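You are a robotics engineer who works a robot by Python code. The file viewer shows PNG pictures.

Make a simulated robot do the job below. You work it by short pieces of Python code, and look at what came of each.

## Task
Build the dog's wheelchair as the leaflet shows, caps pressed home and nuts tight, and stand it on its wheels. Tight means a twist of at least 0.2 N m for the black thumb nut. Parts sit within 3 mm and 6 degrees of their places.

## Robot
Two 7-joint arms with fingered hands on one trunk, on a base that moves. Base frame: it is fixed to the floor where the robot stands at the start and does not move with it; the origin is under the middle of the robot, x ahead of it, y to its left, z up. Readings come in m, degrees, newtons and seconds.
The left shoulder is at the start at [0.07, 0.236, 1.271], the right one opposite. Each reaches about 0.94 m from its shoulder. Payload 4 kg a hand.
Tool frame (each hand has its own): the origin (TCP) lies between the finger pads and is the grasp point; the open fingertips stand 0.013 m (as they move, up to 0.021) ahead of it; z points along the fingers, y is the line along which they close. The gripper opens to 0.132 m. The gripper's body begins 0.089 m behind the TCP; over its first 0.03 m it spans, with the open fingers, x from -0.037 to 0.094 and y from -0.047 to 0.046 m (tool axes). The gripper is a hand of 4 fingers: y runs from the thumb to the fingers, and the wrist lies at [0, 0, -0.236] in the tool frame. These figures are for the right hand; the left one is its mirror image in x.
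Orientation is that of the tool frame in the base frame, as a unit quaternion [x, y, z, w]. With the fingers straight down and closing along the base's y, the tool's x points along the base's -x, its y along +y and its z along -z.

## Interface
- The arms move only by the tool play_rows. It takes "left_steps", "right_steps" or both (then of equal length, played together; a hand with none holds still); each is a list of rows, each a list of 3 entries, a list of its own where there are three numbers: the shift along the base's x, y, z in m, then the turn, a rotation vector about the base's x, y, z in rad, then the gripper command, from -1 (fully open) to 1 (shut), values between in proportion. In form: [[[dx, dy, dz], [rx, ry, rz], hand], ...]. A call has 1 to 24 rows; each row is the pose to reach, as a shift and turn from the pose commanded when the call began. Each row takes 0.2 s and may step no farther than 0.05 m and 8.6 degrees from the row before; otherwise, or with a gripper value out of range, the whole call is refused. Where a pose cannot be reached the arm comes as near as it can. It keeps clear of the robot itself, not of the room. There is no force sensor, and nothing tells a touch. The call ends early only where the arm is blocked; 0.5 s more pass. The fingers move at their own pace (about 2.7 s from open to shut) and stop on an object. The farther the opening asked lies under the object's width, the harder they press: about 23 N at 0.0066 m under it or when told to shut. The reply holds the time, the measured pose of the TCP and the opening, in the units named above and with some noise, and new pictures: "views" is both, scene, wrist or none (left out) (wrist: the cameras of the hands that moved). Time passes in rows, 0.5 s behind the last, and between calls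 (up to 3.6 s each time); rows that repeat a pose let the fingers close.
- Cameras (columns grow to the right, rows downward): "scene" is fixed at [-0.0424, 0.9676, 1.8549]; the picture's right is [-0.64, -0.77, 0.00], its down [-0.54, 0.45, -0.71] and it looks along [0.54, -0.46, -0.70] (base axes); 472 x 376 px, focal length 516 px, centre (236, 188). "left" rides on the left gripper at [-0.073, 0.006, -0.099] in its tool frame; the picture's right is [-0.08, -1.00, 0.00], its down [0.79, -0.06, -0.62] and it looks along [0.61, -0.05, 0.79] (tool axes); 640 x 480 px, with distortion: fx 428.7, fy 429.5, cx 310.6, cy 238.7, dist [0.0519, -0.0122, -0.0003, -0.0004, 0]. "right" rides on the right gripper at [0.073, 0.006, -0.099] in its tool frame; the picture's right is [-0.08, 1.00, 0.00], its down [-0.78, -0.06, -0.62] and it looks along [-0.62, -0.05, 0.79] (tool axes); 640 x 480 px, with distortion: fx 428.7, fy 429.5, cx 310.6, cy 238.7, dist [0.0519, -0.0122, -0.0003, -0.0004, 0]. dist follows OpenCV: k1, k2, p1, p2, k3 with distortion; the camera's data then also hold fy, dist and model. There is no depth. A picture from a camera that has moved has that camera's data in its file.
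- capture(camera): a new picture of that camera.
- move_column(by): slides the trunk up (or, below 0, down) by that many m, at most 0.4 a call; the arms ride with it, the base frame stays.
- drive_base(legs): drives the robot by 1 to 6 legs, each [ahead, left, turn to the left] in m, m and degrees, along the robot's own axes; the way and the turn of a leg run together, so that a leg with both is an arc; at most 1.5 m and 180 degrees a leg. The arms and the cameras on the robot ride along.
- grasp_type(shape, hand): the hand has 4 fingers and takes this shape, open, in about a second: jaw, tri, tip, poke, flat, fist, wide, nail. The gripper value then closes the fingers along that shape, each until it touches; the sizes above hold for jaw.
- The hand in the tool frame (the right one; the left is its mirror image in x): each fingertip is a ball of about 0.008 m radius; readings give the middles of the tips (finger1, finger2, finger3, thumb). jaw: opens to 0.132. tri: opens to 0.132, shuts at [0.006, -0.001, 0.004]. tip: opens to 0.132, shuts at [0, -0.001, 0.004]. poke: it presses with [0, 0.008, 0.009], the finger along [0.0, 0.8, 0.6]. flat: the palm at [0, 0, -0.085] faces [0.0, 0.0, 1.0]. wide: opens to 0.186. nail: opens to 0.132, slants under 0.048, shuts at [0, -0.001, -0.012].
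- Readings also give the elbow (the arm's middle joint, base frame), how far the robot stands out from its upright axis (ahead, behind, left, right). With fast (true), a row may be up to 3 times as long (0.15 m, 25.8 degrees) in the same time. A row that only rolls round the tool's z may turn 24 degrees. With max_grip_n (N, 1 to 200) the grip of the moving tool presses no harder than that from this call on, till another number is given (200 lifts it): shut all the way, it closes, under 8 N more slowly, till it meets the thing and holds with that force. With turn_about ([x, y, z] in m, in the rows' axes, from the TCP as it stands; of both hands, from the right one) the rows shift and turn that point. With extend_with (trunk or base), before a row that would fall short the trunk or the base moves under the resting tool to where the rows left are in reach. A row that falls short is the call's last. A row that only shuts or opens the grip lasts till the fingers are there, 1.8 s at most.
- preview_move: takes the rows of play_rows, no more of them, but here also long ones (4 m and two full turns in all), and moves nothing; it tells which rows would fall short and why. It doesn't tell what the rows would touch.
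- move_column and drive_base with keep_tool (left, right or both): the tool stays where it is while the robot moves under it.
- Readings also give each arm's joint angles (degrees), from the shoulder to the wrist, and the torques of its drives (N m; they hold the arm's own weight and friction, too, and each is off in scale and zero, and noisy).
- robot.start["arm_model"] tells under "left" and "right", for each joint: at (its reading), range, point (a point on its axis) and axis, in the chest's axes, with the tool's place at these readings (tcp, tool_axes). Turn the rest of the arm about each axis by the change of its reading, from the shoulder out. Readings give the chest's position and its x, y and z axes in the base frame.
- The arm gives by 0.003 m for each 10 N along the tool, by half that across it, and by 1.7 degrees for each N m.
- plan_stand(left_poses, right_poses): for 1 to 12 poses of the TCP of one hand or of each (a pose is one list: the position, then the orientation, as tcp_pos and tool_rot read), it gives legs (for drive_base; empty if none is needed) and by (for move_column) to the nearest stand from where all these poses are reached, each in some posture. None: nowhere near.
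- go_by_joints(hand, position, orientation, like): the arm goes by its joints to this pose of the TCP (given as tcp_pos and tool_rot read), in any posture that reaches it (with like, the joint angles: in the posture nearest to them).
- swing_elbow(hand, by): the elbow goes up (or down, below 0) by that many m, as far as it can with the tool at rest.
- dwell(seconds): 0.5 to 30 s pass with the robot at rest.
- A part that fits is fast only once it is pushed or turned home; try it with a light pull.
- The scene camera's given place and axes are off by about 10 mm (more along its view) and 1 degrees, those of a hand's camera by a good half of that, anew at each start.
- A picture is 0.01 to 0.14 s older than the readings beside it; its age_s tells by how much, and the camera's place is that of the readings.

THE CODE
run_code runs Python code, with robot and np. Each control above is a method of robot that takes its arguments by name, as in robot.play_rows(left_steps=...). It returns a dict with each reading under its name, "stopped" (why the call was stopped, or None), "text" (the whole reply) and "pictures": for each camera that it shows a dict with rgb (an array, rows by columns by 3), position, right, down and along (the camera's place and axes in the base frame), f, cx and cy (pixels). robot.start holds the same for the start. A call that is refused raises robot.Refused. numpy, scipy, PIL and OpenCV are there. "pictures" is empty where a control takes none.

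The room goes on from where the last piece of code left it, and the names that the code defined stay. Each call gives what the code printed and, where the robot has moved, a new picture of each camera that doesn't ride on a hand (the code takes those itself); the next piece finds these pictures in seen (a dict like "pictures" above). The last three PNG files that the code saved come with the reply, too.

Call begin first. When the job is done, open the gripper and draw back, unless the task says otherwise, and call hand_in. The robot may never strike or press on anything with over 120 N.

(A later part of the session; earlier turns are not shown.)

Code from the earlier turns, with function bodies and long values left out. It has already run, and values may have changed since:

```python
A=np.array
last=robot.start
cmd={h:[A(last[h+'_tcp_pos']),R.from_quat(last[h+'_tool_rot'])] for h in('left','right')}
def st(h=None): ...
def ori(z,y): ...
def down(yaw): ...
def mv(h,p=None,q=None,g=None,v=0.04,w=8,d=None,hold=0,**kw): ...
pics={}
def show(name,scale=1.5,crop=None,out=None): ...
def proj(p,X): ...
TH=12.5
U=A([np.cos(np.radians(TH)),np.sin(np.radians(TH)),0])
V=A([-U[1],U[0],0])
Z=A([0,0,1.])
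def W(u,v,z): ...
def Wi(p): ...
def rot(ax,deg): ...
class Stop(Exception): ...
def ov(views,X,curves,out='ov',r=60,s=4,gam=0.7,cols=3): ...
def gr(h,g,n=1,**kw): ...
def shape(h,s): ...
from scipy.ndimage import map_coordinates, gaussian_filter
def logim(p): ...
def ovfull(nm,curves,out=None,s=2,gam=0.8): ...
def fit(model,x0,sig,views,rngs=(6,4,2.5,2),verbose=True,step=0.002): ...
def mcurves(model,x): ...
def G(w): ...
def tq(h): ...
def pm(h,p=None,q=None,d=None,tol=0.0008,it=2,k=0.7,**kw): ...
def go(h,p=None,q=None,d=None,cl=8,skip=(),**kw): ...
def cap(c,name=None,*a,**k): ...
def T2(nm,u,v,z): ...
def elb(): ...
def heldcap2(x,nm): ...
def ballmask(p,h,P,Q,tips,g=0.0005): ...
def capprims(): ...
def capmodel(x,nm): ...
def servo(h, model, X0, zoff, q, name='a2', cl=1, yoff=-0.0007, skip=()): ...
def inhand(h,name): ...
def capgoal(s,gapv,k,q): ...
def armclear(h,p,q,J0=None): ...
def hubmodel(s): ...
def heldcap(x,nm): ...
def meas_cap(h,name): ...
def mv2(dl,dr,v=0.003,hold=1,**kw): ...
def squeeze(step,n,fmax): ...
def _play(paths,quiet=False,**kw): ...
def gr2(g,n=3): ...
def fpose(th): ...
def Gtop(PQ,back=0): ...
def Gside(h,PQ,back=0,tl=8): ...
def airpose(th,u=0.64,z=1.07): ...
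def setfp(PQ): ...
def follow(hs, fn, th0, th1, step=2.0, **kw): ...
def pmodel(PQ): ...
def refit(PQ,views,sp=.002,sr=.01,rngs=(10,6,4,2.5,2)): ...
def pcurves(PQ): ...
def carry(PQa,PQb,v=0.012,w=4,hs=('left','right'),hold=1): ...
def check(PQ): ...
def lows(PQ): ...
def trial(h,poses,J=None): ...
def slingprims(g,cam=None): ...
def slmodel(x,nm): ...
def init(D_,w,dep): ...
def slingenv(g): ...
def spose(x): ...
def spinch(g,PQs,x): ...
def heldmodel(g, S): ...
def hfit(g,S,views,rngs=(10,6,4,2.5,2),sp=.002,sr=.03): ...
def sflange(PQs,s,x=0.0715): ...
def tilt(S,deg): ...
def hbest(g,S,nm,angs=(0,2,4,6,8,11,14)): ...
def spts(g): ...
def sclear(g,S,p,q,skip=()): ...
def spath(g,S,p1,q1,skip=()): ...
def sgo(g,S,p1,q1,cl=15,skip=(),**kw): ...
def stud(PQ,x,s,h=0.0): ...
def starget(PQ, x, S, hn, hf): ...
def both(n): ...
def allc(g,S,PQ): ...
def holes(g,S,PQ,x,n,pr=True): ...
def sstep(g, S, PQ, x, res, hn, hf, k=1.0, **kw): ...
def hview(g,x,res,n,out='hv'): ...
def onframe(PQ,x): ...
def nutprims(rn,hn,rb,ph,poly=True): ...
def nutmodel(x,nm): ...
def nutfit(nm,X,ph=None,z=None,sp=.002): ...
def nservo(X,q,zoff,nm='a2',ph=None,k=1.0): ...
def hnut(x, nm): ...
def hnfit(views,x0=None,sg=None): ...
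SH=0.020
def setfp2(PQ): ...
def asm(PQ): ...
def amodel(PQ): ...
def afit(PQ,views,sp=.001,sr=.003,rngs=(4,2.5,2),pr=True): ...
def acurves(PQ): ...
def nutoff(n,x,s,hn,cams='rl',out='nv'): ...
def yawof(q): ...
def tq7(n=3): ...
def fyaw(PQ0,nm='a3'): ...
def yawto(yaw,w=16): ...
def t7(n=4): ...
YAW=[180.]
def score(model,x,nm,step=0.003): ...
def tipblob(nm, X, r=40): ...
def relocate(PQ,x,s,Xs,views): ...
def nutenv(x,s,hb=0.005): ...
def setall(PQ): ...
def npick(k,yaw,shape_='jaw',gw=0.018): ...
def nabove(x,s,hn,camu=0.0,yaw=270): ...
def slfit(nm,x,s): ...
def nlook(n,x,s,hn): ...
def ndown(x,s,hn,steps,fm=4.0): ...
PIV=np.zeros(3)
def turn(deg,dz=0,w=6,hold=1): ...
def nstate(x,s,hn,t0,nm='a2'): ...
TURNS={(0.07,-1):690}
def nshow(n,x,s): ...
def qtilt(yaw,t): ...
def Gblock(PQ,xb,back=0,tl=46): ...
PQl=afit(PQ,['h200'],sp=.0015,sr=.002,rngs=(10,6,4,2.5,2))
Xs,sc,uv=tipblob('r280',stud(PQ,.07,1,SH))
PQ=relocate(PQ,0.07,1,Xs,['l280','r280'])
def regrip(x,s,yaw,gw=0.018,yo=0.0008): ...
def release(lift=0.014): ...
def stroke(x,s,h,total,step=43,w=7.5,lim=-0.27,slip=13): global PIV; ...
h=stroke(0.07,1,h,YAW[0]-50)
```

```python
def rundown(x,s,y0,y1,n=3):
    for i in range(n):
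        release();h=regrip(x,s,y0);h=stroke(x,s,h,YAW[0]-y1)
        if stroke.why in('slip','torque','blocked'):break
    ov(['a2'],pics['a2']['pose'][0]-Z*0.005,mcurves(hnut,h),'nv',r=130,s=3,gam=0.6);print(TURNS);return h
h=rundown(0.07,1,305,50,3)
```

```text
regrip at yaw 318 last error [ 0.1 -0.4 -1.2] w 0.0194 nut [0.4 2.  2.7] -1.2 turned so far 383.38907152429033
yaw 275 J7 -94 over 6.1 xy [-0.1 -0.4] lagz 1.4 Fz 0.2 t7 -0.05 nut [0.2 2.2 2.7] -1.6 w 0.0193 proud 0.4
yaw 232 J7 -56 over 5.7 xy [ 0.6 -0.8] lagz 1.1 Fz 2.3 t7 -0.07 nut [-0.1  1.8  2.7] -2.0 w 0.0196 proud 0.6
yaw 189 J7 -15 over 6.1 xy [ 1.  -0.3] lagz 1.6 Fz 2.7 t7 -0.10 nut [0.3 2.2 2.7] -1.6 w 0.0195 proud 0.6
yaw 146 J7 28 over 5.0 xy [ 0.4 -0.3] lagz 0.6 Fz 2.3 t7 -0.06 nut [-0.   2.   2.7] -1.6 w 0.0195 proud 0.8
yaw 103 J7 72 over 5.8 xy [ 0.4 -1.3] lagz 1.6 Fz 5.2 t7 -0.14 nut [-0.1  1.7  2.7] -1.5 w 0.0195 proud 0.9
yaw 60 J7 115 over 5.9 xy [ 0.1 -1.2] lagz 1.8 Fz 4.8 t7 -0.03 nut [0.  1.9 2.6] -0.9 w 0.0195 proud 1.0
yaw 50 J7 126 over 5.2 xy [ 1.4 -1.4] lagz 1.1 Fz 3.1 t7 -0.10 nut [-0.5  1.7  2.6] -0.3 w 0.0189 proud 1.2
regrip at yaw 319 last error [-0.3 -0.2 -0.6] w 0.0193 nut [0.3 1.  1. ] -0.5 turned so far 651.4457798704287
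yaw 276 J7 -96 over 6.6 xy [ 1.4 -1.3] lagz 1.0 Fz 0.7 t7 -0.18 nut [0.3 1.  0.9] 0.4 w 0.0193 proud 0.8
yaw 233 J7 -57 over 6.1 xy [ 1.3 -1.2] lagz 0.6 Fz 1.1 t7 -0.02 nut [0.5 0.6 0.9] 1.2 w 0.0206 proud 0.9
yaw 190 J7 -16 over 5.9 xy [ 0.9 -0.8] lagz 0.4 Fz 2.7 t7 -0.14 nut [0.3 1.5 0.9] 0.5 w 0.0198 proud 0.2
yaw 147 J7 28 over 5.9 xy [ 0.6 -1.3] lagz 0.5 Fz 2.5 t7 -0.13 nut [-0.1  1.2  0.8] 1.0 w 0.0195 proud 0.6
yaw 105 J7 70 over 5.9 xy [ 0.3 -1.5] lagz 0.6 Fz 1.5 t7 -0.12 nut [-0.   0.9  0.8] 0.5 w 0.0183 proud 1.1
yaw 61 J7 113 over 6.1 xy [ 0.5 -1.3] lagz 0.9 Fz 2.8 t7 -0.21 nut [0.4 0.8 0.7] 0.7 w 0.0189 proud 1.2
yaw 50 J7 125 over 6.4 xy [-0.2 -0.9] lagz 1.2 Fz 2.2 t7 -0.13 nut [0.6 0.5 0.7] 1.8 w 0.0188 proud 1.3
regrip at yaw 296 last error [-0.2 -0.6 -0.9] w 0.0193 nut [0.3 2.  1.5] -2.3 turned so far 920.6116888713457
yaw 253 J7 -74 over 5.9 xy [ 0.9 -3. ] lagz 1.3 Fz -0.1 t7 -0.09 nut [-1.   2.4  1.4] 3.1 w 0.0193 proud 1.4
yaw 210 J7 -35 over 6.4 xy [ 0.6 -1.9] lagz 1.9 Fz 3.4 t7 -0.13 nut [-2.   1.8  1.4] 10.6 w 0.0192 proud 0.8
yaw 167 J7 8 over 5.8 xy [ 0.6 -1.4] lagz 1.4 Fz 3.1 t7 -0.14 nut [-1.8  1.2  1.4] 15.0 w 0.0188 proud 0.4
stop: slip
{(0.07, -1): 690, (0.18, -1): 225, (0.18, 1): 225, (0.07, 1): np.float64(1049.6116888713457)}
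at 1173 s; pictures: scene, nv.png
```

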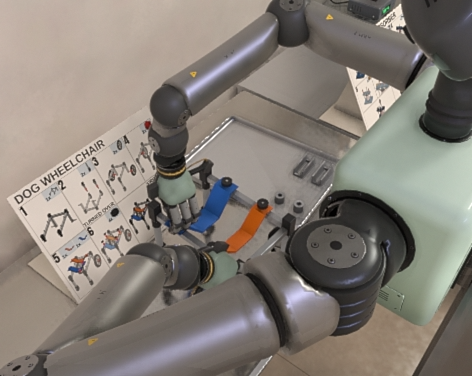

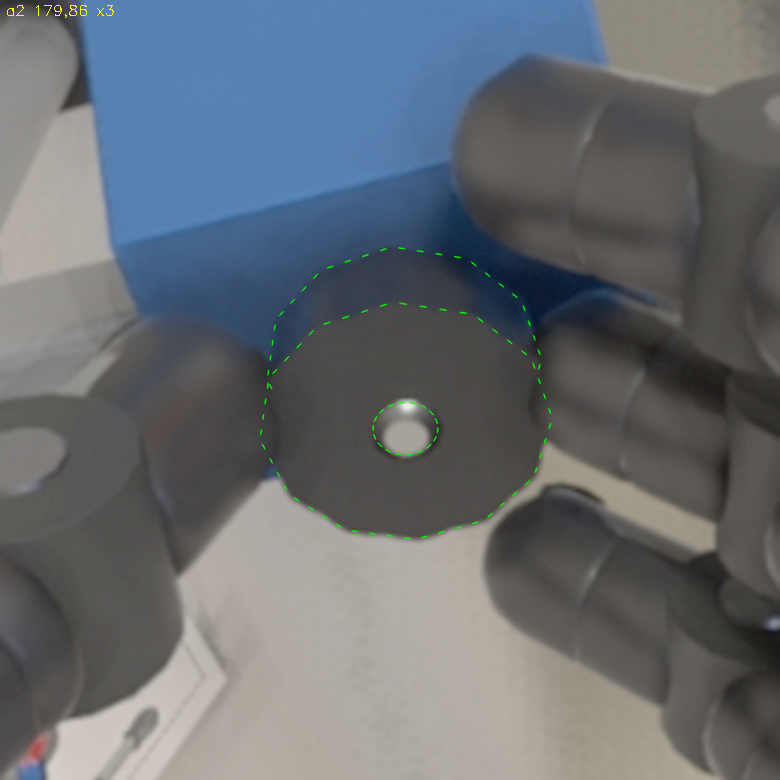

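```python
release();mv('right',d=Z*0.03,v=0.015)
yawto(270);shape('right','tip');gr('right',G(0.037))
yawto(310);turn(8);YAW[0]-=8;b1=t7(8);turn(8);YAW[0]-=8;b2=t7(8);print('no load',b1,b2)
T70=(b1[0]+b2[0])/2
mv('right',d=-Z*0.03,v=0.01)
def tighten(x,s,h,ymin,step=8,target=0.33,nmax=12,n7=4):
    global PIV
    h0=h.copy();log=[]
    for i in range(nmax):
        if YAW[0]-step<ymin:print('end of sweep');break
        PIV=A([h[0],h[1],0]);turn(step,w=2,hold=0);YAW[0]-=step;t,sd=t7(n7)
        cap('right','a2',sv=False,n=2);P,Q=pics['a2']['pose']
        h=fit(hnut,h,[.001,.001,.0002,.01,.01,.15],['a2'],rngs=(8,5,3,2,1.5),step=0.001,verbose=False)
        lag=np.degrees(h[5]-h0[5]);log.append((YAW[0],T70-t,lag))
        print('yaw %.1f twist %.2f (sd %.2f) nut lags %.1f'%(yawof(Q),T70-t,sd,lag),'nut',(h[:3]*1000).round(1),'w',last['right_gripper_width'],'xy',(Wi(P+Q.apply(h[:3])-stud(PQ,x,s))[:2]*1000).round(1))
        if T70-t>target or lag>22 or np.hypot(*(h[:2]-h0[:2]))>0.004:break
    PIV=np.zeros(3);ov(['a2'],pics['a2']['pose'][0]-Z*0.005,mcurves(hnut,h),'nv',r=130,s=3,gam=0.6);return h,log
h=regrip(0.07,1,295,gw=0.010,yo=0.0002);print(A(last['right_fingertips'])*1000)
h,log=tighten(0.07,1,h,215)
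```

```text
no load (np.float64(-0.1), np.float64(0.05220153254455275)) (np.float64(-0.10250000000000001), np.float64(0.04085033659592048))
regrip at yaw 302 last error [0.1 0.8 0.3] w 0.0207 nut [ 0.4 -0.3  0.2] -0.4 turned so far 1049.6116888713457
[[ 22.5  86.9  -0.9]
 [  0.3  16.7   4.5]
 [-22.8  84.3   0.8]
 [  0.4 -19.1   3.3]]
yaw 294.9 twist -0.02 (sd 0.04) nut lags -0.5 nut [0.2 0.  0.2] w 0.0207 xy [ 0.1 -2.1]
yaw 286.7 twist -0.07 (sd 0.03) nut lags 0.2 nut [0.5 0.  0.2] w 0.0206 xy [ 0.4 -2.5]
yaw 278.8 twist -0.08 (sd 0.01) nut lags 0.4 nut [0.3 0.1 0.2] w 0.0206 xy [ 0.4 -3.2]
yaw 270.5 twist -0.12 (sd 0.04) nut lags 0.1 nut [0.6 0.1 0.1] w 0.0206 xy [ 0.5 -2.1]
yaw 262.9 twist -0.07 (sd 0.02) nut lags 0.2 nut [0.7 0.1 0.1] w 0.0206 xy [ 0.1 -2. ]
yaw 254.8 twist -0.07 (sd 0.02) nut lags 0.5 nut [0.7 0.1 0.1] w 0.0204 xy [ 0.2 -1.2]
yaw 246.7 twist -0.07 (sd 0.05) nut lags 0.8 nut [ 0.7 -0.   0.1] w 0.0203 xy [ 1.  -2.7]
yaw 238.7 twist -0.10 (sd 0.04) nut lags 0.3 nut [ 0.7 -0.   0.1] w 0.0203 xy [ 1.2 -0.9]
yaw 230.8 twist -0.11 (sd 0.03) nut lags 0.3 nut [ 0.8 -0.1  0.1] w 0.0203 xy [ 0.9 -1.6]
yaw 222.9 twist -0.07 (sd 0.01) nut lags 0.9 nut [0.7 0.2 0. ] w 0.0203 xy [ 0.8 -2.5]
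end of sweep
at 1227 s; pictures: scene, nv.png
```

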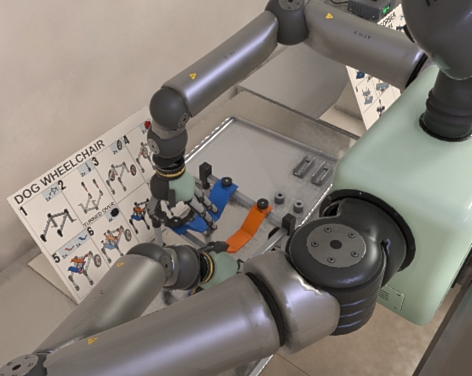

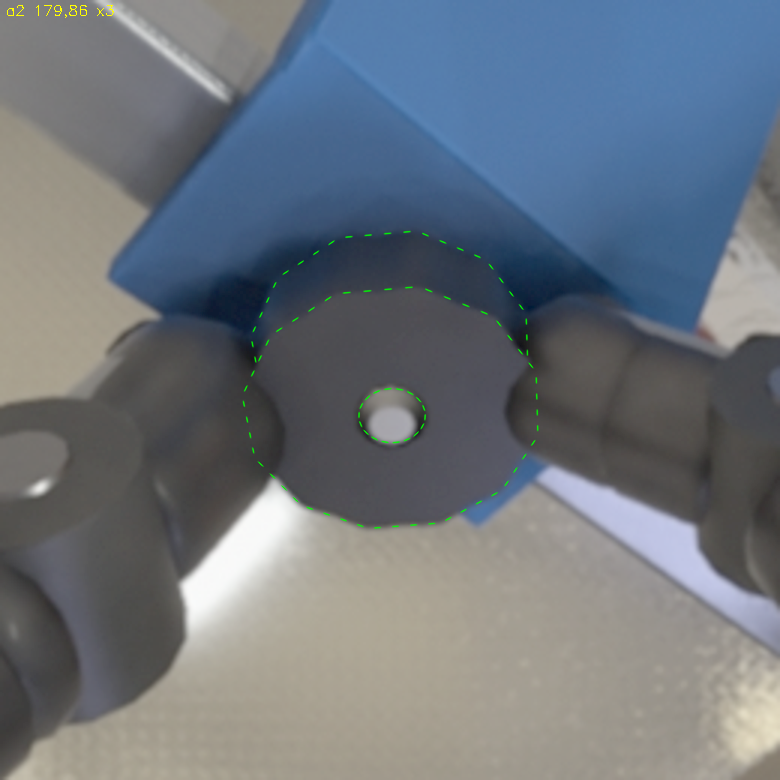

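```python
TURNS[(0.07,1)]+=80
def tighten(x,s,h,ymin,step=8,target=0.33,nmax=14,n7=4):
    global PIV
    h0=h.copy();log=[];tighten.why='sweep'
    for i in range(nmax):
        if YAW[0]-step<ymin:print('end of sweep');break
        PIV=A([h[0],h[1],0]);turn(step,dz=-0.001*step/360,w=2,hold=0);YAW[0]-=step;t,sd=t7(n7);TURNS[(x,s)]+=step
        cap('right','a2',sv=False,n=2);P,Q=pics['a2']['pose']
        h=fit(hnut,h,[.001,.001,.0002,.01,.01,.15],['a2'],rngs=(8,5,3,2,1.5),step=0.001,verbose=False)
        lag=np.degrees(h[5]-h0[5]);log.append((YAW[0],t-T70,lag))
        print('yaw %.1f twist %.2f (sd %.2f) nut lags %.1f'%(yawof(Q),t-T70,sd,lag),'nut',(h[:3]*1000).round(1),'w',last['right_gripper_width'],'xy',(Wi(P+Q.apply(h[:3])-stud(PQ,x,s))[:2]*1000).round(1))
        if t-T70>target: tighten.why='torque';break
        if lag>22: tighten.why='slip';break
        if np.hypot(*(h[:2]-h0[:2]))>0.004: tighten.why='shift';break
    PIV=np.zeros(3);ov(['a2'],pics['a2']['pose'][0]-Z*0.005,mcurves(hnut,h),'nv',r=130,s=3,gam=0.6);print(tighten.why,TURNS[(x,s)]);return h,log
release(0.02)
h=regrip(0.07,1,132,gw=0.010,yo=0.0002)
h,log=tighten(0.07,1,h,55)
```

```text
regrip at yaw 133 last error [ 0.4 -0.5 -0.2] w 0.022 nut [-0.7 -0.   1.4] -0.3 turned so far 1129.6116888713457
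yaw 125.5 twist 0.11 (sd 0.05) nut lags 0.8 nut [-0.5 -0.1  1.3] w 0.022 xy [-0.3 -1.3]
yaw 117.7 twist 0.10 (sd 0.03) nut lags 0.5 nut [-0.6 -0.1  1.3] w 0.022 xy [-0.7 -0.7]
yaw 109.6 twist 0.11 (sd 0.02) nut lags 0.8 nut [-0.6 -0.1  1.2] w 0.022 xy [-0.4 -2.3]
yaw 101.8 twist 0.09 (sd 0.06) nut lags 1.1 nut [-0.4 -0.   1.2] w 0.0216 xy [ 0.4 -1.9]
yaw 94.0 twist 0.13 (sd 0.03) nut lags 1.0 nut [-0.5  0.   1.2] w 0.0216 xy [-0.  -1.5]
yaw 85.7 twist 0.14 (sd 0.05) nut lags 1.6 nut [-0.2  0.   1.1] w 0.0216 xy [1.  0.6]
yaw 77.8 twist 0.12 (sd 0.06) nut lags 1.8 nut [-0.2  0.   1.1] w 0.0216 xy [0.4 0.2]
yaw 69.6 twist 0.13 (sd 0.03) nut lags 1.9 nut [-0.2  0.1  1.1] w 0.0216 xy [ 1.  -1.8]
yaw 61.7 twist 0.14 (sd 0.06) nut lags 2.1 nut [-0.3  0.2  1.1] w 0.0216 xy [ 0.8 -1.7]
end of sweep
sweep 1201.6116888713457
at 1261 s; pictures: scene, nv.png
```

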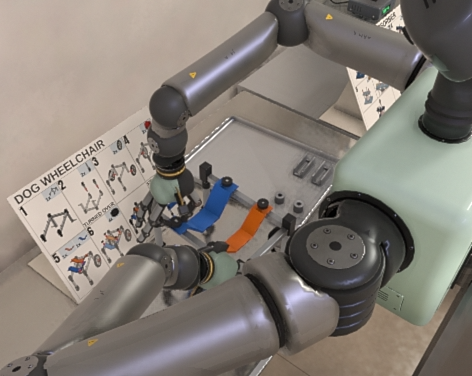

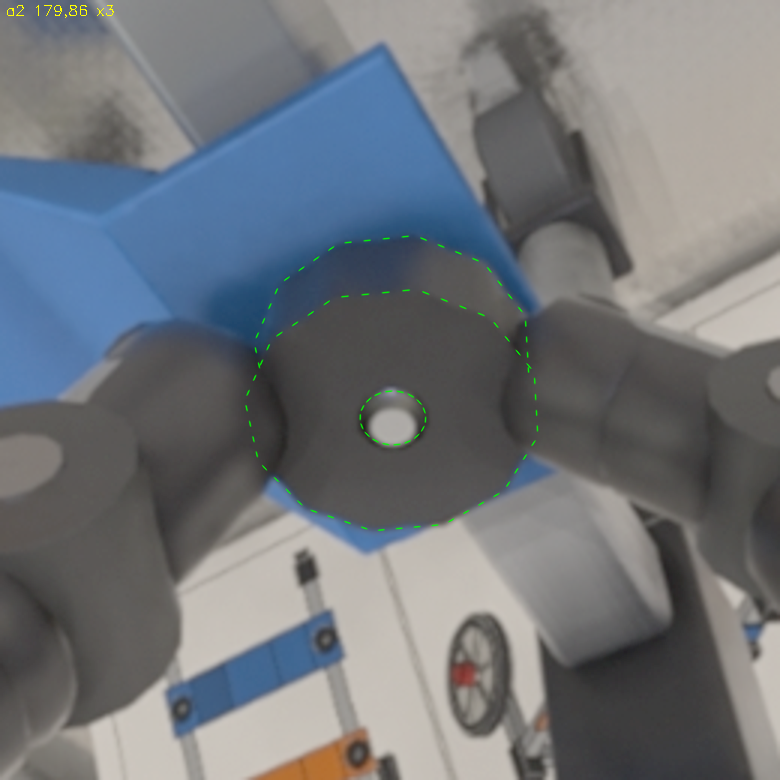

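```python
def tightloop(x,s,sectors,n,step=13,target=0.33,first=0):
    for i in range(n):
        y0,y1=sectors[(i+first)%2]
        release(0.02);h=regrip(x,s,y0,gw=0.010,yo=0.0002);h,log=tighten(x,s,h,y1,step=step,target=target)
        if tighten.why!='sweep':break
    return h
h=tightloop(0.07,1,[(295,215),(132,55)],3)
```

```text
regrip at yaw 303 last error [-0.1 -0.4 -0.1] w 0.0206 nut [-0.8 -0.1  1.5] 0.7 turned so far 1201.6116888713457
yaw 290.3 twist 0.17 (sd 0.01) nut lags -0.9 nut [-1.5  0.3  1.5] w 0.0206 xy [-0.6 -1.8]
yaw 277.3 twist 0.17 (sd 0.02) nut lags -0.3 nut [-1.4  0.1  1.5] w 0.0207 xy [ 0.3 -2.4]
yaw 264.3 twist 0.18 (sd 0.04) nut lags 4.1 nut [-1.4 -0.1  1.4] w 0.0207 xy [ 1.1 -1.8]
yaw 251.4 twist 0.22 (sd 0.03) nut lags 4.0 nut [-1.3  0.5  1.4] w 0.0207 xy [-0.  -2.3]
yaw 238.5 twist 0.27 (sd 0.04) nut lags 4.5 nut [-1.2  0.4  1.4] w 0.0207 xy [-0.2 -1.2]
yaw 225.4 twist 0.32 (sd 0.03) nut lags 6.3 nut [-1.   0.3  1.3] w 0.0207 xy [ 0.3 -1.6]
end of sweep
sweep 1279.6116888713457
regrip at yaw 119 last error [-0.5 -0.2  0.4] w 0.0216 nut [-2.2  0.7  1.6] -0.7 turned so far 1279.6116888713457
yaw 106.2 twist 0.09 (sd 0.04) nut lags 4.7 nut [-1.8  0.5  1.6] w 0.0216 xy [ 1.6 -2. ]
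yaw 93.4 twist 0.28 (sd 0.04) nut lags -2.6 nut [-1.7  0.2  1.6] w 0.0213 xy [ 1.3 -1.9]
yaw 80.7 twist 0.28 (sd 0.05) nut lags -3.2 nut [-1.7  0.3  1.6] w 0.0213 xy [ 1.5 -1.8]
yaw 67.6 twist 0.33 (sd 0.04) nut lags -2.1 nut [-1.7  0.3  1.5] w 0.0213 xy [ 1.3 -2.7]
end of sweep
sweep 1331.6116888713457
regrip at yaw 301 last error [ 0.2 -0.2 -0.6] w 0.0208 nut [-1.1 -0.1  2.3] 2.2 turned so far 1331.6116888713457
yaw 289.1 twist 0.30 (sd 0.03) nut lags 5.0 nut [-1.6  0.1  2.2] w 0.0208 xy [ 0.6 -3. ]
yaw 275.3 twist 0.08 (sd 0.05) nut lags 4.6 nut [-0.8 -0.3  2.2] w 0.0203 xy [ 2.7 -2.7]
yaw 262.6 twist 0.22 (sd 0.04) nut lags 6.0 nut [-1.3 -0.5  2.2] w 0.0196 xy [ 3.1 -3.4]
yaw 249.3 twist -0.04 (sd 0.05) nut lags 4.5 nut [-1.3 -0.7  2.2] w 0.0127 xy [ 6.  -2.8]
yaw 236.4 twist 0.02 (sd 0.04) nut lags 7.5 nut [-2.4 -0.7  2.2] w 0.01 xy [ 3.4 -1.7]
yaw 223.2 twist -0.00 (sd 0.02) nut lags 9.2 nut [-2.6 -0.8  2.2] w 0.0109 xy [ 3.2 -1.5]
end of sweep
sweep 1409.6116888713457
at 1355 s; pictures: scene, nv.png
```

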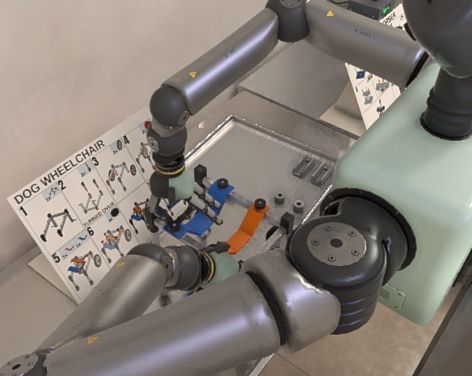

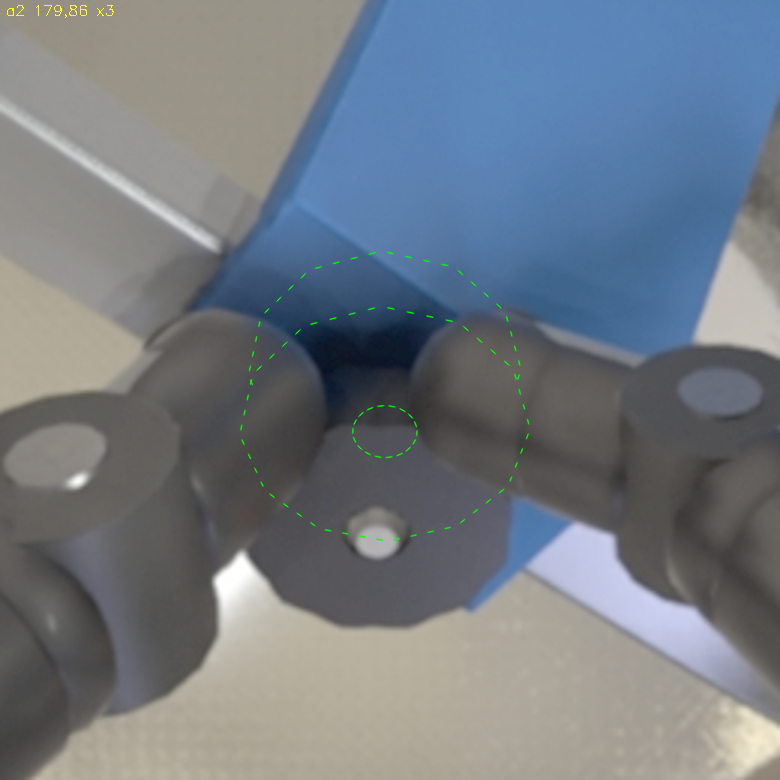

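```python
gr('right',G(0.02));mv('right',d=Z*0.025,v=0.007);gr('right',G(0.037));mv('right',d=Z*0.02,v=0.01);yawto(270)
both('290');show('r290',1.5);show('l290',1.5);st()
```

```text
left t 1361.4 p [0.4248 0.5638 0.9944] dp [-0.567   0.3188  0.5032] dr [-0.14  0.03  0.1 ] w 0.0173 J [86.3, 66.3, -118.3, 136.1, -29.8, 0.3, -35.5]
right t 1361.4 p [0.6105 0.5864 1.0433] dp [-0.007  -1.874   0.8895] dr [-0.01 -0.03  0.41] w 0.0356 J [109.8, -4.1, -117.1, 85.5, -63.1, 21.5, -90.1]
at 1361 s; pictures: scene, r290.png, l290.png
```

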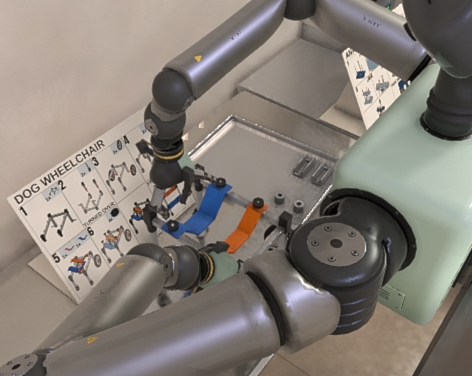

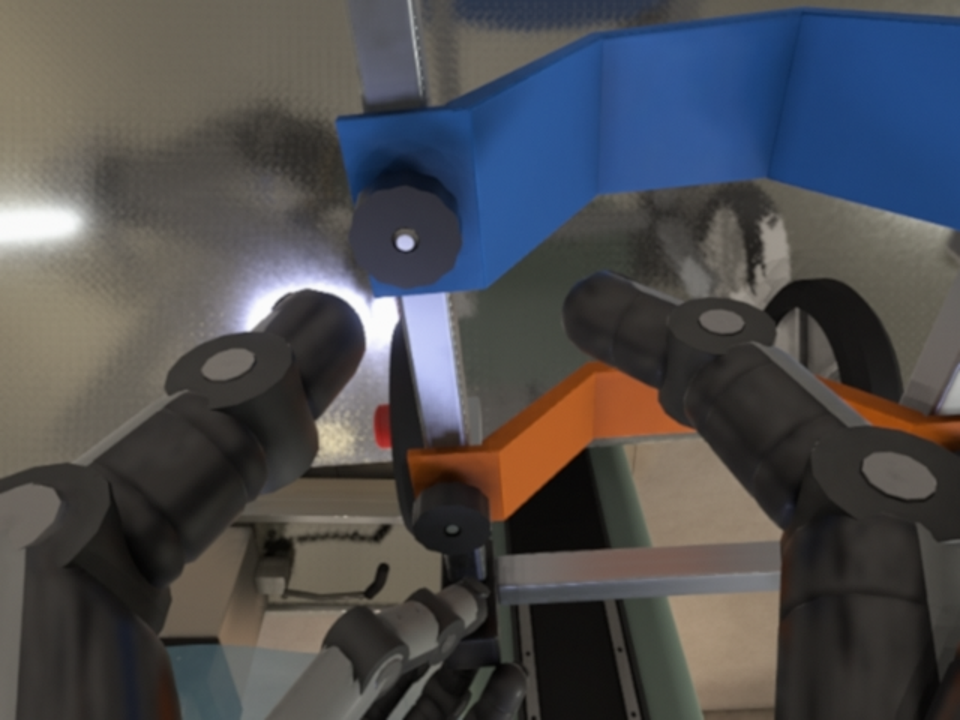

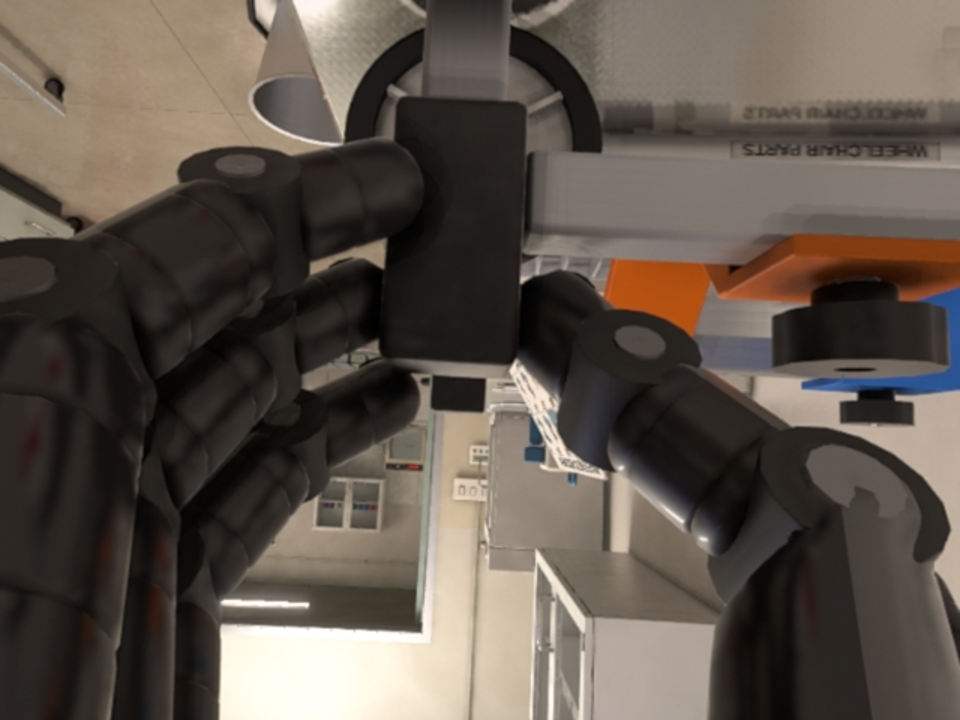

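```python
Xs,sc,uv=tipblob('r290',stud(PQ,.07,1,SH)+V*0.012,r=45);print(sc,uv,Wi(Xs-stud(PQ,.07,1,SH))*1000)
def relocate(PQ,x,s,Xs,views,angs=range(-6,7)):
    c=stud(PQ,x,s,SH);out=[]
    for a in angs:
        dq=rot(Z,a);P1=(A([Xs[0],Xs[1],c[2]])+dq.apply(PQ[0]-c),dq*PQ[1]);out.append((sum(score(amodel(P1),np.zeros(6),nm) for nm in views),a,P1))
    sc,a,P1=max(out,key=lambda t:t[0]);P2=afit(P1,views,sp=.001,sr=.005,rngs=(6,4,2.5,2),pr=False)
    print('turn',a,'frame at',[Wi(stud(P2,xx,ss))[:2].round(4).tolist() for xx in(.07,.18) for ss in(-1,1)],'z',[float(round(stud(P2,xx,ss)[2],4)) for xx in(.07,.18) for ss in(-1,1)]);return P2
PQ=relocate(PQ,0.07,1,Xs,['l290','r290']);setall(PQ);ovfull('r290',acurves(PQ),s=1.5)
go('right',d=Z*0.02,cl=5);shape('right','jaw');gr('right',G(0.037))
def over(x,s,yaw=270):
    hb=max(0.0080-TURNS[(x,s)]/360*0.001,0.0042);yawto(yaw)
    p=stud(PQ,x,s,0.003+hb+0.0122+0.014);go('right',A([p[0],p[1],1.06]),down(yaw+TH),cl=10);go('right',p,cl=3,hold=1,v=0.015)
    both('291');Xs,sc,uv=tipblob('r291',stud(PQ,x,s,SH));print(sc,Wi(Xs-stud(PQ,x,s,SH))*1000)
over(0.07,-1)
h=regrip(0.07,-1,305);h=stroke(0.07,-1,h,YAW[0]-50,lim=-9)
ov(['a2'],pics['a2']['pose'][0]-Z*0.005,mcurves(hnut,h),'nv',r=130,s=3,gam=0.6);print(TURNS)
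```

```text
128.42422851886386 (np.float64(269.71030968327307), np.float64(161.33437867587784)) [-0.5951 10.0918  0.    ]
turn 3 frame at [[0.7218, 0.2846], [0.7199, 0.4546], [0.6118, 0.2834], [0.6099, 0.4534]] z [0.978, 0.9773, 0.9774, 0.9768]
143.58431055920275 [2.2168 1.4712 0.    ]
regrip at yaw 309 last error [-0.6  0.6  0.1] w 0.0198 nut [0.4 1.2 1.9] -0.7 turned so far 690
yaw 266 J7 -95 over 6.2 xy [2.2 0.5] lagz 1.5 Fz 2.3 t7 -0.11 nut [0.2 1.5 1.9] 0.2 w 0.0198 proud 1.1
yaw 223 J7 -54 over 5.7 xy [ 1.2 -0.1] lagz 1.1 Fz 2.7 t7 -0.05 nut [0.2 2.  1.9] 0.9 w 0.0199 proud 1.2
yaw 181 J7 -13 over 6.2 xy [ 0.8 -1. ] lagz 1.7 Fz 3.0 t7 -0.06 nut [0.4 2.2 1.8] 0.7 w 0.0198 proud 0.3
yaw 138 J7 30 over 6.3 xy [ 1.5 -0.5] lagz 1.9 Fz 3.1 t7 0.00 nut [0.6 2.4 1.8] 0.1 w 0.0199 proud 0.7
yaw 95 J7 72 over 6.5 xy [ 2.  -1.1] lagz 2.2 Fz 2.1 t7 -0.10 nut [0.7 1.1 1.8] 0.4 w 0.0197 proud 1.2
yaw 51 J7 116 over 7.2 xy [ 1.7 -0.9] lagz 2.9 Fz 4.3 t7 -0.04 nut [1.3 2.  1.7] 1.8 w 0.0191 proud 1.2
yaw 50 J7 118 over 6.7 xy [ 1.7 -1. ] lagz 2.4 Fz 3.4 t7 -0.16 nut [1.5 2.4 1.7] 1.7 w 0.0178 proud 1.2
{(0.07, -1): np.float64(949.4041484491972), (0.18, -1): 225, (0.18, 1): 225, (0.07, 1): np.float64(1409.6116888713457)}
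at 1388 s; pictures: scene, o_r290.png, nv.png
```

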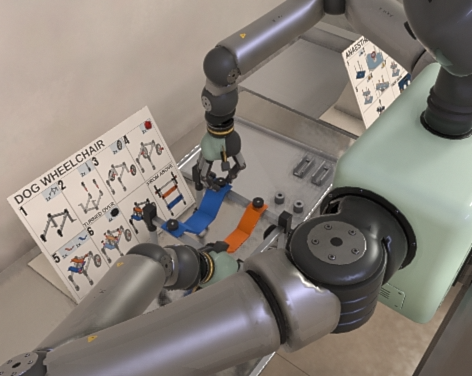

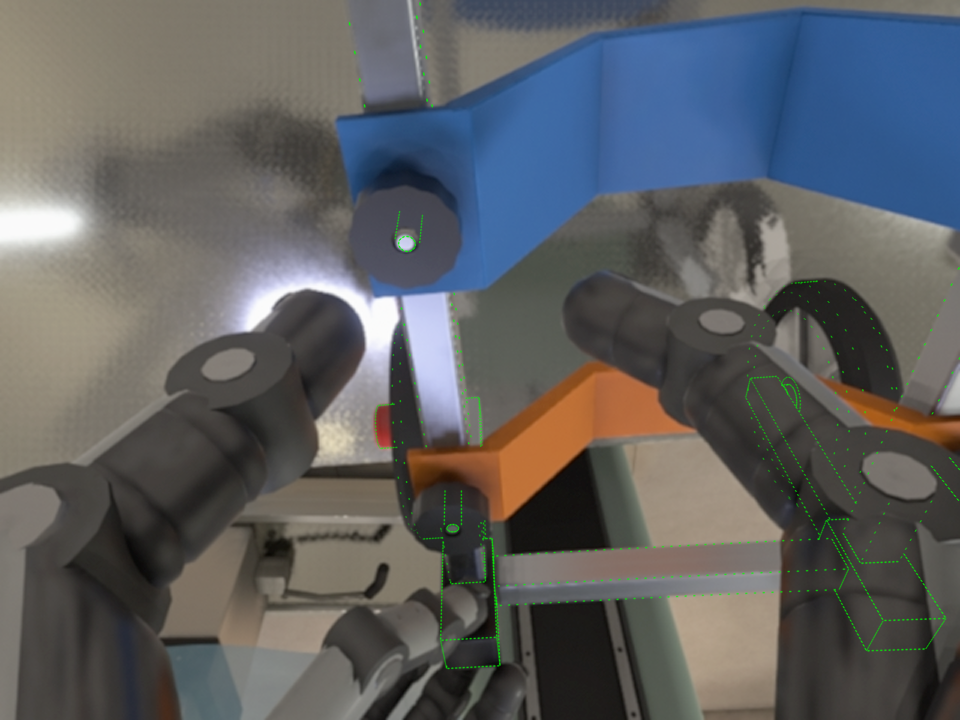

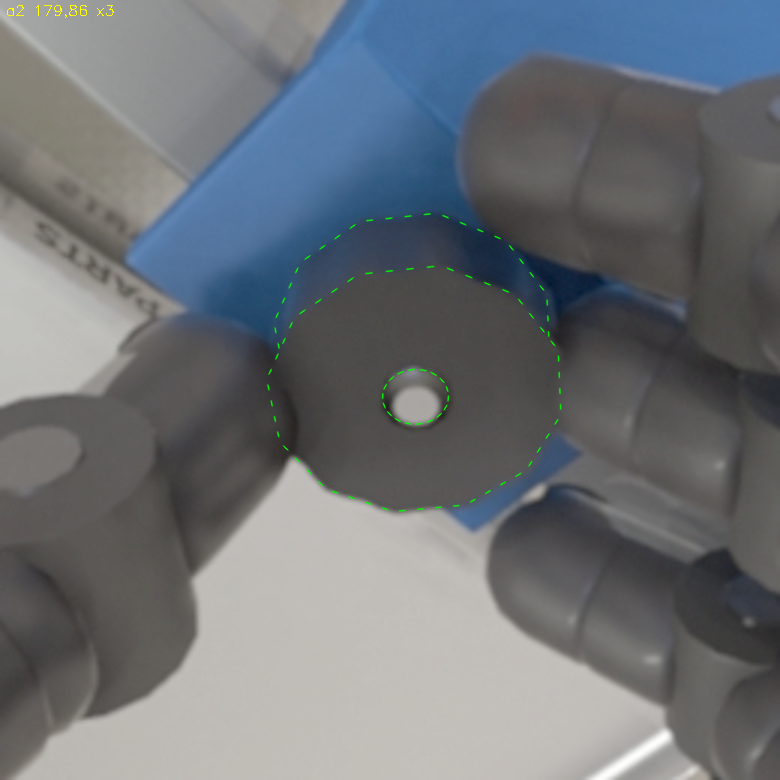

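```python
def regrip(x,s,yaw,gw=0.018,yo=0.0008):
    hb=max(0.0080-TURNS[(x,s)]/360*0.001,0.0052)
    yawto(yaw);T_=stud(PQ,x,s,SH);zb=stud(PQ,x,s,0.003+hb)[2];ph=None
    for it,(zo,k) in enumerate(((0.005,1.0),(0.0,0.7),(0.0,0.5),(0,0.5),(0,0.5))):
        cap('right','a2',sv=False,n=2);Xs,sc,uv=tipblob('a2',T_,r=25);P,Q=pics['a2']['pose'];dy=0
        if sc<25: raise Stop('no stud tip seen %.0f'%sc)
        xf_=nutfit('a2',Xs,ph,z=zb,sp=.0008);ph=xf_[3];Xn=W(*xf_[:3])
        if np.linalg.norm((Xn-Xs)[:2])>0.002: print('fit and tip differ',((Xn-Xs)*1000).round(1));Xn=Xs
        if it==0: dy=(np.degrees(ph)-yawof(Q)+15)%30-15
        q=ori([0,0,-1],rot(Z,dy).apply(Q.apply([0,1,0])))
        d=A([Xn[0],Xn[1],zb+0.0115+zo])-q.apply([0.0,yo,0])-P
        if it>=2 and np.linalg.norm(d[:2])<0.0007 and abs(d[2])<0.001: break
        if it==4: break
        d[:2]*=k;YAW[0]+=dy
        mv('right',cmd['right'][0]+d,q*Q.inv()*cmd['right'][1],v=0.005,hold=1)
    regrip.ph=np.degrees(ph)
    gr('right',G(0.030));w=gr('right',G(gw),n=2)
    cap('right','a2',sv=False,n=2);P,Q=pics['a2']['pose'];Xs,sc,uv=tipblob('a2',T_,r=25);c=Q.inv().apply(A([Xs[0],Xs[1],zb+0.0099])-P)
    h=fit(hnut,[*c,0,0,0],[.0008,.0008,.0002,.01,.01,.1],['a2'],rngs=(5,3,2,1.5),step=0.001,verbose=False)
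    print('regrip at yaw %.0f'%YAW[0],'last error',(Wi(d)*1000).round(1),'w',w,'nut',(h[:3]*1000).round(1),np.degrees(h[5]).round(1),'turned so far %.0f'%TURNS[(x,s)]);return h
def tighten(x,s,h,ymin,step=8,target=0.29,nmax=14,n7=4):
    global PIV
    h0=h.copy();log=[];tighten.why='sweep';w0=last['right_gripper_width'];tl=0
    for i in range(nmax):
        sp=step if tl<0.2 else step*0.6
        if YAW[0]-sp<ymin:break
        PIV=A([h[0],h[1],0]);turn(sp,dz=-0.001*sp/360,w=2,hold=0);YAW[0]-=sp;t,sd=t7(n7);TURNS[(x,s)]+=sp
        if t-T70>target-0.03: t=(t+t7(n7)[0])/2
        tl=t-T70
        cap('right','a2',sv=False,n=2);P,Q=pics['a2']['pose']
        h=fit(hnut,h,[.001,.001,.0002,.01,.01,.15],['a2'],rngs=(8,5,3,2,1.5),step=0.001,verbose=False)
        lag=np.degrees(h[5]-h0[5]);log.append((YAW[0],tl,lag));Xs,sc,uv=tipblob('a2',P+Q.apply(h[:3]),r=30);off=Q.inv().apply(Xs-P)
        print('yaw %.1f twist %.2f lag %.1f'%(yawof(Q),tl,lag),'nut',(h[:2]*1000).round(1),'tip',(off[:2]*1000).round(1),'w',last['right_gripper_width'])
        if tl>target: tighten.why='torque';break
        if lag>15 or last['right_gripper_width']<w0-0.0015: tighten.why='slip';break
        if abs(h[0])>0.003 or abs(off[0])>0.0045: tighten.why='shift';break
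    PIV=np.zeros(3);ov(['a2'],pics['a2']['pose'][0]-Z*0.005,mcurves(hnut,h),'nv',r=130,s=3,gam=0.6);print(tighten.why,round(TURNS[(x,s)]));return h,log
def tightloop(x,s,sectors,n,step=16,target=0.29,first=0):
    for i in range(n):
        y0,y1=sectors[(i+first)%2]
        release(0.02);h=regrip(x,s,y0,gw=0.010,yo=0.0002);h,log=tighten(x,s,h,y1,step=step,target=target)
        if tighten.why=='torque' or (tighten.why!='sweep' and max(l[1] for l in log)>0.24):break
    return h
def totip():
    global T70
    release();mv('right',d=Z*0.03,v=0.015);yawto(270);shape('right','tip');gr('right',G(0.037))
    yawto(300);turn(8);YAW[0]-=8;b1=t7(8);yawto(110);turn(8);YAW[0]-=8;b2=t7(8);print('no load',b1,b2);T70=(T70+b1[0]+b2[0])/3
    yawto(270);mv('right',d=-Z*0.044,v=0.01)
totip()
h=tightloop(0.07,-1,[(295,215),(132,55)],3)
```

```text
no load (np.float64(-0.11000000000000001), np.float64(0.033166247903554)) (np.float64(-0.10875), np.float64(0.046216203868340376))
regrip at yaw 286 last error [0.4 0.1 0.8] w 0.0214 nut [ 0.  -0.   0.6] 1.2 turned so far 949
yaw 270.3 twist 0.04 lag 5.2 nut [0.1 0.5] tip [-1.1  0.1] w 0.0214
yaw 254.4 twist 0.08 lag 7.2 nut [0.2 0.7] tip [-1.   0.3] w 0.0211
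yaw 238.5 twist 0.08 lag 6.7 nut [0.3 0.6] tip [-0.8  0.3] w 0.021
yaw 222.6 twist 0.06 lag 7.9 nut [0.3 0.6] tip [-0.4  0.2] w 0.0211
sweep 1013
regrip at yaw 141 last error [-0.6 -0.1 -0.9] w 0.0202 nut [-0.3  0.7  2.2] 1.0 turned so far 1013
yaw 125.0 twist 0.05 lag 1.8 nut [-0.3  0.6] tip [-1.1  0.7] w 0.0202
yaw 109.1 twist 0.03 lag 3.0 nut [-0.3  0.7] tip [-1.2  0.7] w 0.0202
yaw 93.4 twist 0.09 lag 3.3 nut [-0.4  0.7] tip [-1.4  0.7] w 0.0202
yaw 77.2 twist 0.08 lag 3.7 nut [-0.4  0.5] tip [-1.6  0.7] w 0.0202
yaw 61.2 twist 0.12 lag 3.8 nut [-0.6  0.5] tip [-1.8  0.7] w 0.0202
sweep 1093
regrip at yaw 308 last error [ 0.3 -0.1 -0.7] w 0.0226 nut [-0.3  0.1  1.8] -0.5 turned so far 1093
yaw 292.2 twist 0.10 lag 4.4 nut [-1.   0.2] tip [-1.5  0.3] w 0.0226
yaw 276.0 twist 0.11 lag 9.6 nut [-1.4 -0.3] tip [-2.5 -0.1] w 0.0222
yaw 260.1 twist 0.08 lag 14.1 nut [-1.4  0.4] tip [-2.6 -0.1] w 0.0221
yaw 244.1 twist 0.12 lag 16.6 nut [-1.6  0.4] tip [-2.8 -0. ] w 0.0222
slip 1157
at 1494 s; pictures: scene, nv.png
```

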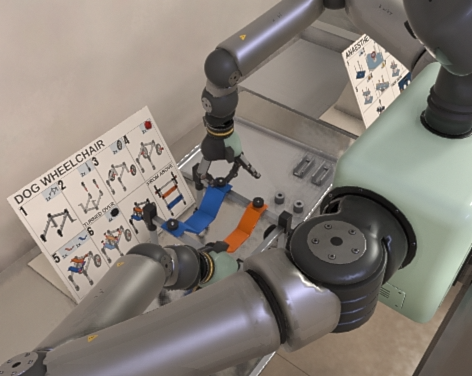

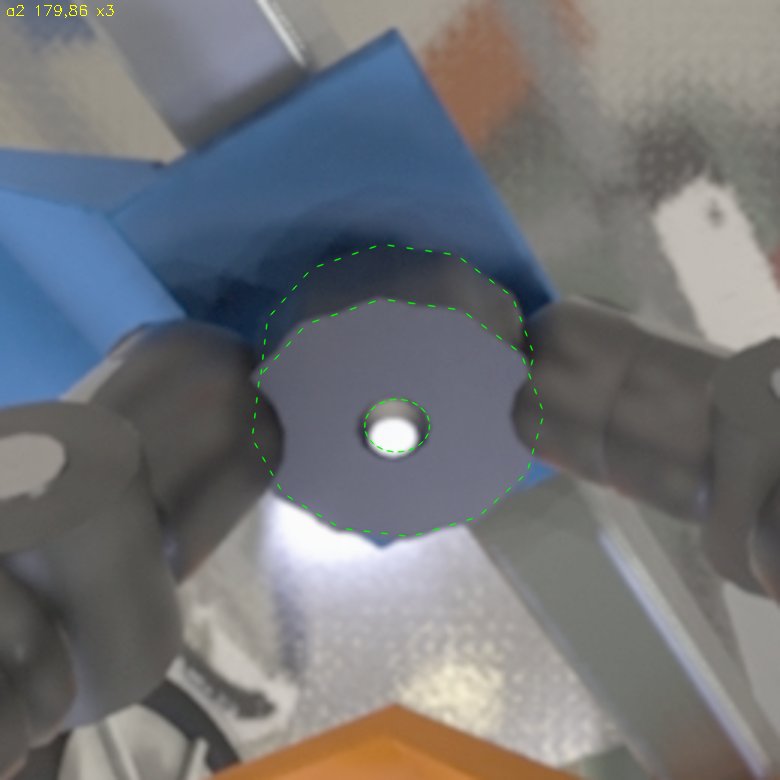

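```python
DZ=0.0106
def regrip(x,s,yaw,gw=0.018,yo=0.0008):
    hb=max(0.0080-TURNS[(x,s)]/360*0.001,0.0052)
    yawto(yaw);T_=stud(PQ,x,s,SH);zb=stud(PQ,x,s,0.003+hb)[2];ph=None
    for it,(zo,k) in enumerate(((0.005,1.0),(0.0,0.7),(0.0,0.5),(0,0.5),(0,0.5))):
        cap('right','a2',sv=False,n=2);Xs,sc,uv=tipblob('a2',T_,r=25);P,Q=pics['a2']['pose'];dy=0
        if sc<25: raise Stop('no stud tip seen %.0f'%sc)
        xf_=nutfit('a2',Xs,ph,z=zb,sp=.0008);ph=xf_[3];Xn=W(*xf_[:3])
        if np.linalg.norm((Xn-Xs)[:2])>0.002: print('fit and tip differ',((Xn-Xs)*1000).round(1));Xn=Xs
        if it==0: dy=(np.degrees(ph)-yawof(Q)+15)%30-15
        q=ori([0,0,-1],rot(Z,dy).apply(Q.apply([0,1,0])))
        d=A([Xn[0],Xn[1],zb+DZ+zo])-q.apply([0.0003,yo,0])-P
        if it>=2 and np.linalg.norm(d[:2])<0.0007 and abs(d[2])<0.0008: break
        if it==4: break
        d[:2]*=k;YAW[0]+=dy
        if it>=2:d[2]*=0.7
        mv('right',cmd['right'][0]+d,q*Q.inv()*cmd['right'][1],v=0.005,hold=1)
    regrip.ph=np.degrees(ph)
    gr('right',G(0.030));w=gr('right',G(gw),n=2)
    cap('right','a2',sv=False,n=2);P,Q=pics['a2']['pose'];Xs,sc,uv=tipblob('a2',T_,r=25);c=Q.inv().apply(A([Xs[0],Xs[1],zb+0.0099])-P)
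    h=fit(hnut,[*c,0,0,0],[.0008,.0008,.0002,.01,.01,.1],['a2'],rngs=(5,3,2,1.5),step=0.001,verbose=False)
    print('regrip at yaw %.0f'%YAW[0],'last error',(Wi(d)*1000).round(1),'w',w,'nut',(h[:3]*1000).round(1),np.degrees(h[5]).round(1),'turned so far %.0f'%TURNS[(x,s)],'tips',(A(last['right_fingertips'])[[1,3]]*1000).round(1).tolist());return h
h=tightloop(0.07,-1,[(295,215),(132,55)],3,first=1)
```

```text
regrip at yaw 140 last error [ 0.3 -0.6  0.4] w 0.0223 nut [ 0.5 -0.2 -0.3] 0.5 turned so far 1157 tips [[-0.8, 16.8, 3.9], [-0.3, -18.8, 2.9]]
yaw 124.1 twist 0.18 lag 1.3 nut [ 0.8 -0.2] tip [ 0.1 -0.1] w 0.022
yaw 108.1 twist 0.16 lag 1.8 nut [ 0.9 -0.3] tip [ 0.1 -0.3] w 0.0216
yaw 92.2 twist 0.24 lag 2.0 nut [ 1.  -0.2] tip [ 0.1 -0.3] w 0.0216
yaw 82.7 twist 0.17 lag 2.8 nut [ 1.  -0.2] tip [-0.  -0.3] w 0.0216
yaw 66.6 twist 0.24 lag 3.3 nut [ 1.  -0.4] tip [ 0.  -0.3] w 0.0216
yaw 56.9 twist 0.26 lag 3.5 nut [ 1.1 -0.3] tip [ 0.1 -0.2] w 0.0216
sweep 1241
regrip at yaw 294 last error [ 0.4 -0.  -0.4] w 0.0199 nut [0.2 0.2 1. ] 1.4 turned so far 1241 tips [[0.0, 17.7, 4.7], [0.2, -19.3, 2.5]]
yaw 279.3 twist 0.27 lag 3.4 nut [0.1 0.5] tip [-0.8  0.5] w 0.0199
yaw 269.8 twist 0.24 lag 6.7 nut [-0.   0.8] tip [-1.1  0.4] w 0.0199
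yaw 259.9 twist 0.31 lag 11.0 nut [0.2 0.8] tip [-1.1  0.4] w 0.0199
torque 1276
at 1550 s; pictures: scene, nv.png
```

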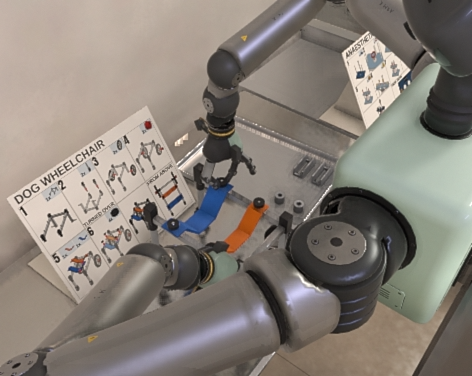

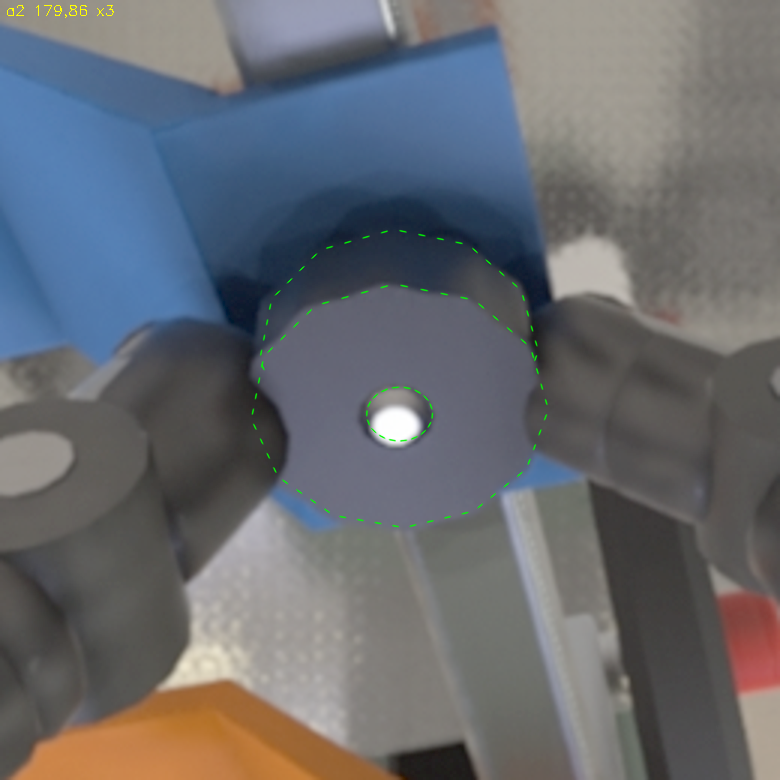

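```python
def nphase(nm,x,s,hb=0.0052,show_=False):
    T_=stud(PQ,x,s,SH);Xs,sc,uv=tipblob(nm,T_,r=30);c=A([Xs[0],Xs[1],stud(PQ,x,s,0.003+hb+0.0099)[2]]);p=pics[nm];im=logim(p)
    v=Wi(c-p['position']);a0=np.arctan2(v[1],v[0]);th=a0+np.radians(np.arange(-100,100.1,1.5));rs=np.arange(0.0108,0.0162,0.0001)
    X=c+rs[None,:,None]*(np.cos(th)[:,None,None]*U+np.sin(th)[:,None,None]*V);px=proj(nm,X.reshape(-1,3))
    S=np.stack([map_coordinates(im[...,k],[px[:,1],px[:,0]],order=3,mode='nearest') for k in range(3)],-1).reshape(len(th),len(rs),3)
    Gd=np.linalg.norm(S[:,4:]-S[:,:-4],axis=2);k=Gd.argmax(1);w0=Gd.max(1);ww=np.maximum(Gd-0.6*w0[:,None],0);r=(ww*rs[2:-2]).sum(1)/ww.sum(1)*1000
    M=np.c_[np.ones_like(th),np.cos(th),np.sin(th),np.cos(12*th),np.sin(12*th)];w=np.minimum(w0/np.median(w0),1)**2;w1=w.copy()
    for i in range(8):
        b=np.linalg.lstsq(M*np.sqrt(w1)[:,None],r*np.sqrt(w1),rcond=None)[0];e=r-M@b;w1=w/(1+(e/0.15)**2)
    ph=(np.degrees(np.arctan2(b[4],b[3]))/12+15)%30
    return ph,np.hypot(b[3],b[4]),np.median(np.abs(e))
def railyaw(nm): 
    P1=afit(PQ,[nm],sp=.002,sr=.01,rngs=(10,6,4,2.5,2),pr=False);d=Wi(P1[1].apply([-1,0,0]));return np.degrees(np.arctan2(d[1],d[0]))
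def hoverphase(x,s,nm='a4'):
    cap('right',nm,sv=False,n=3);ph,am,e=nphase(nm,x,s);H,y=slfit(nm,x,s);fy=(np.degrees(y[3])+45)%90-45
    print('   flats at %.1f (amp %.2f, resid %.2f), sling yaw %.1f -> %.1f'%(ph,am,e,fy,(ph-fy)%30));return (ph-fy)%30
def nudge(x,s,yaw,deg=24,step=8):
    yawto(yaw);a=hoverphase(x,s);h=regrip(x,s,yaw,gw=0.010,yo=0.0002);t_=TURNS[(x,s)]
    h,log=tighten(x,s,h,YAW[0]-deg-0.1,step=step/0.6 if False else step,target=0.45,n7=5)
    release(0.02);yawto(yaw);b=hoverphase(x,s);m=(a-b+3)%30-3;TURNS[(x,s)]=t_+m
    print('NUT MOVED %.1f deg clockwise; peak twist %.2f'%(m,max(l[1] for l in log)));return m,max(l[1] for l in log)
release(0.02)
nudge(0.07,-1,120,deg=22)
```

```text
flats at 4.6 (amp 0.24, resid 0.09), sling yaw -0.1 -> 4.7
regrip at yaw 123 last error [0.2 0.4 0.2] w 0.0218 nut [0.2 0.3 0.4] 1.0 turned so far 1276 tips [[-0.3, 18.0, 4.5], [0.0, -19.2, 2.7]]
yaw 115.8 twist 0.21 lag 4.5 nut [1.6 0.2] tip [0.7 0. ] w 0.022
yaw 111.0 twist 0.07 lag 8.7 nut [3.6 0.2] tip [ 2.9 -0.1] w 0.0208
shift 1289
   flats at 5.3 (amp 0.21, resid 0.09), sling yaw -0.1 -> 5.4
NUT MOVED -0.7 deg clockwise; peak twist 0.21
at 1573 s; pictures: scene, nv.png
```

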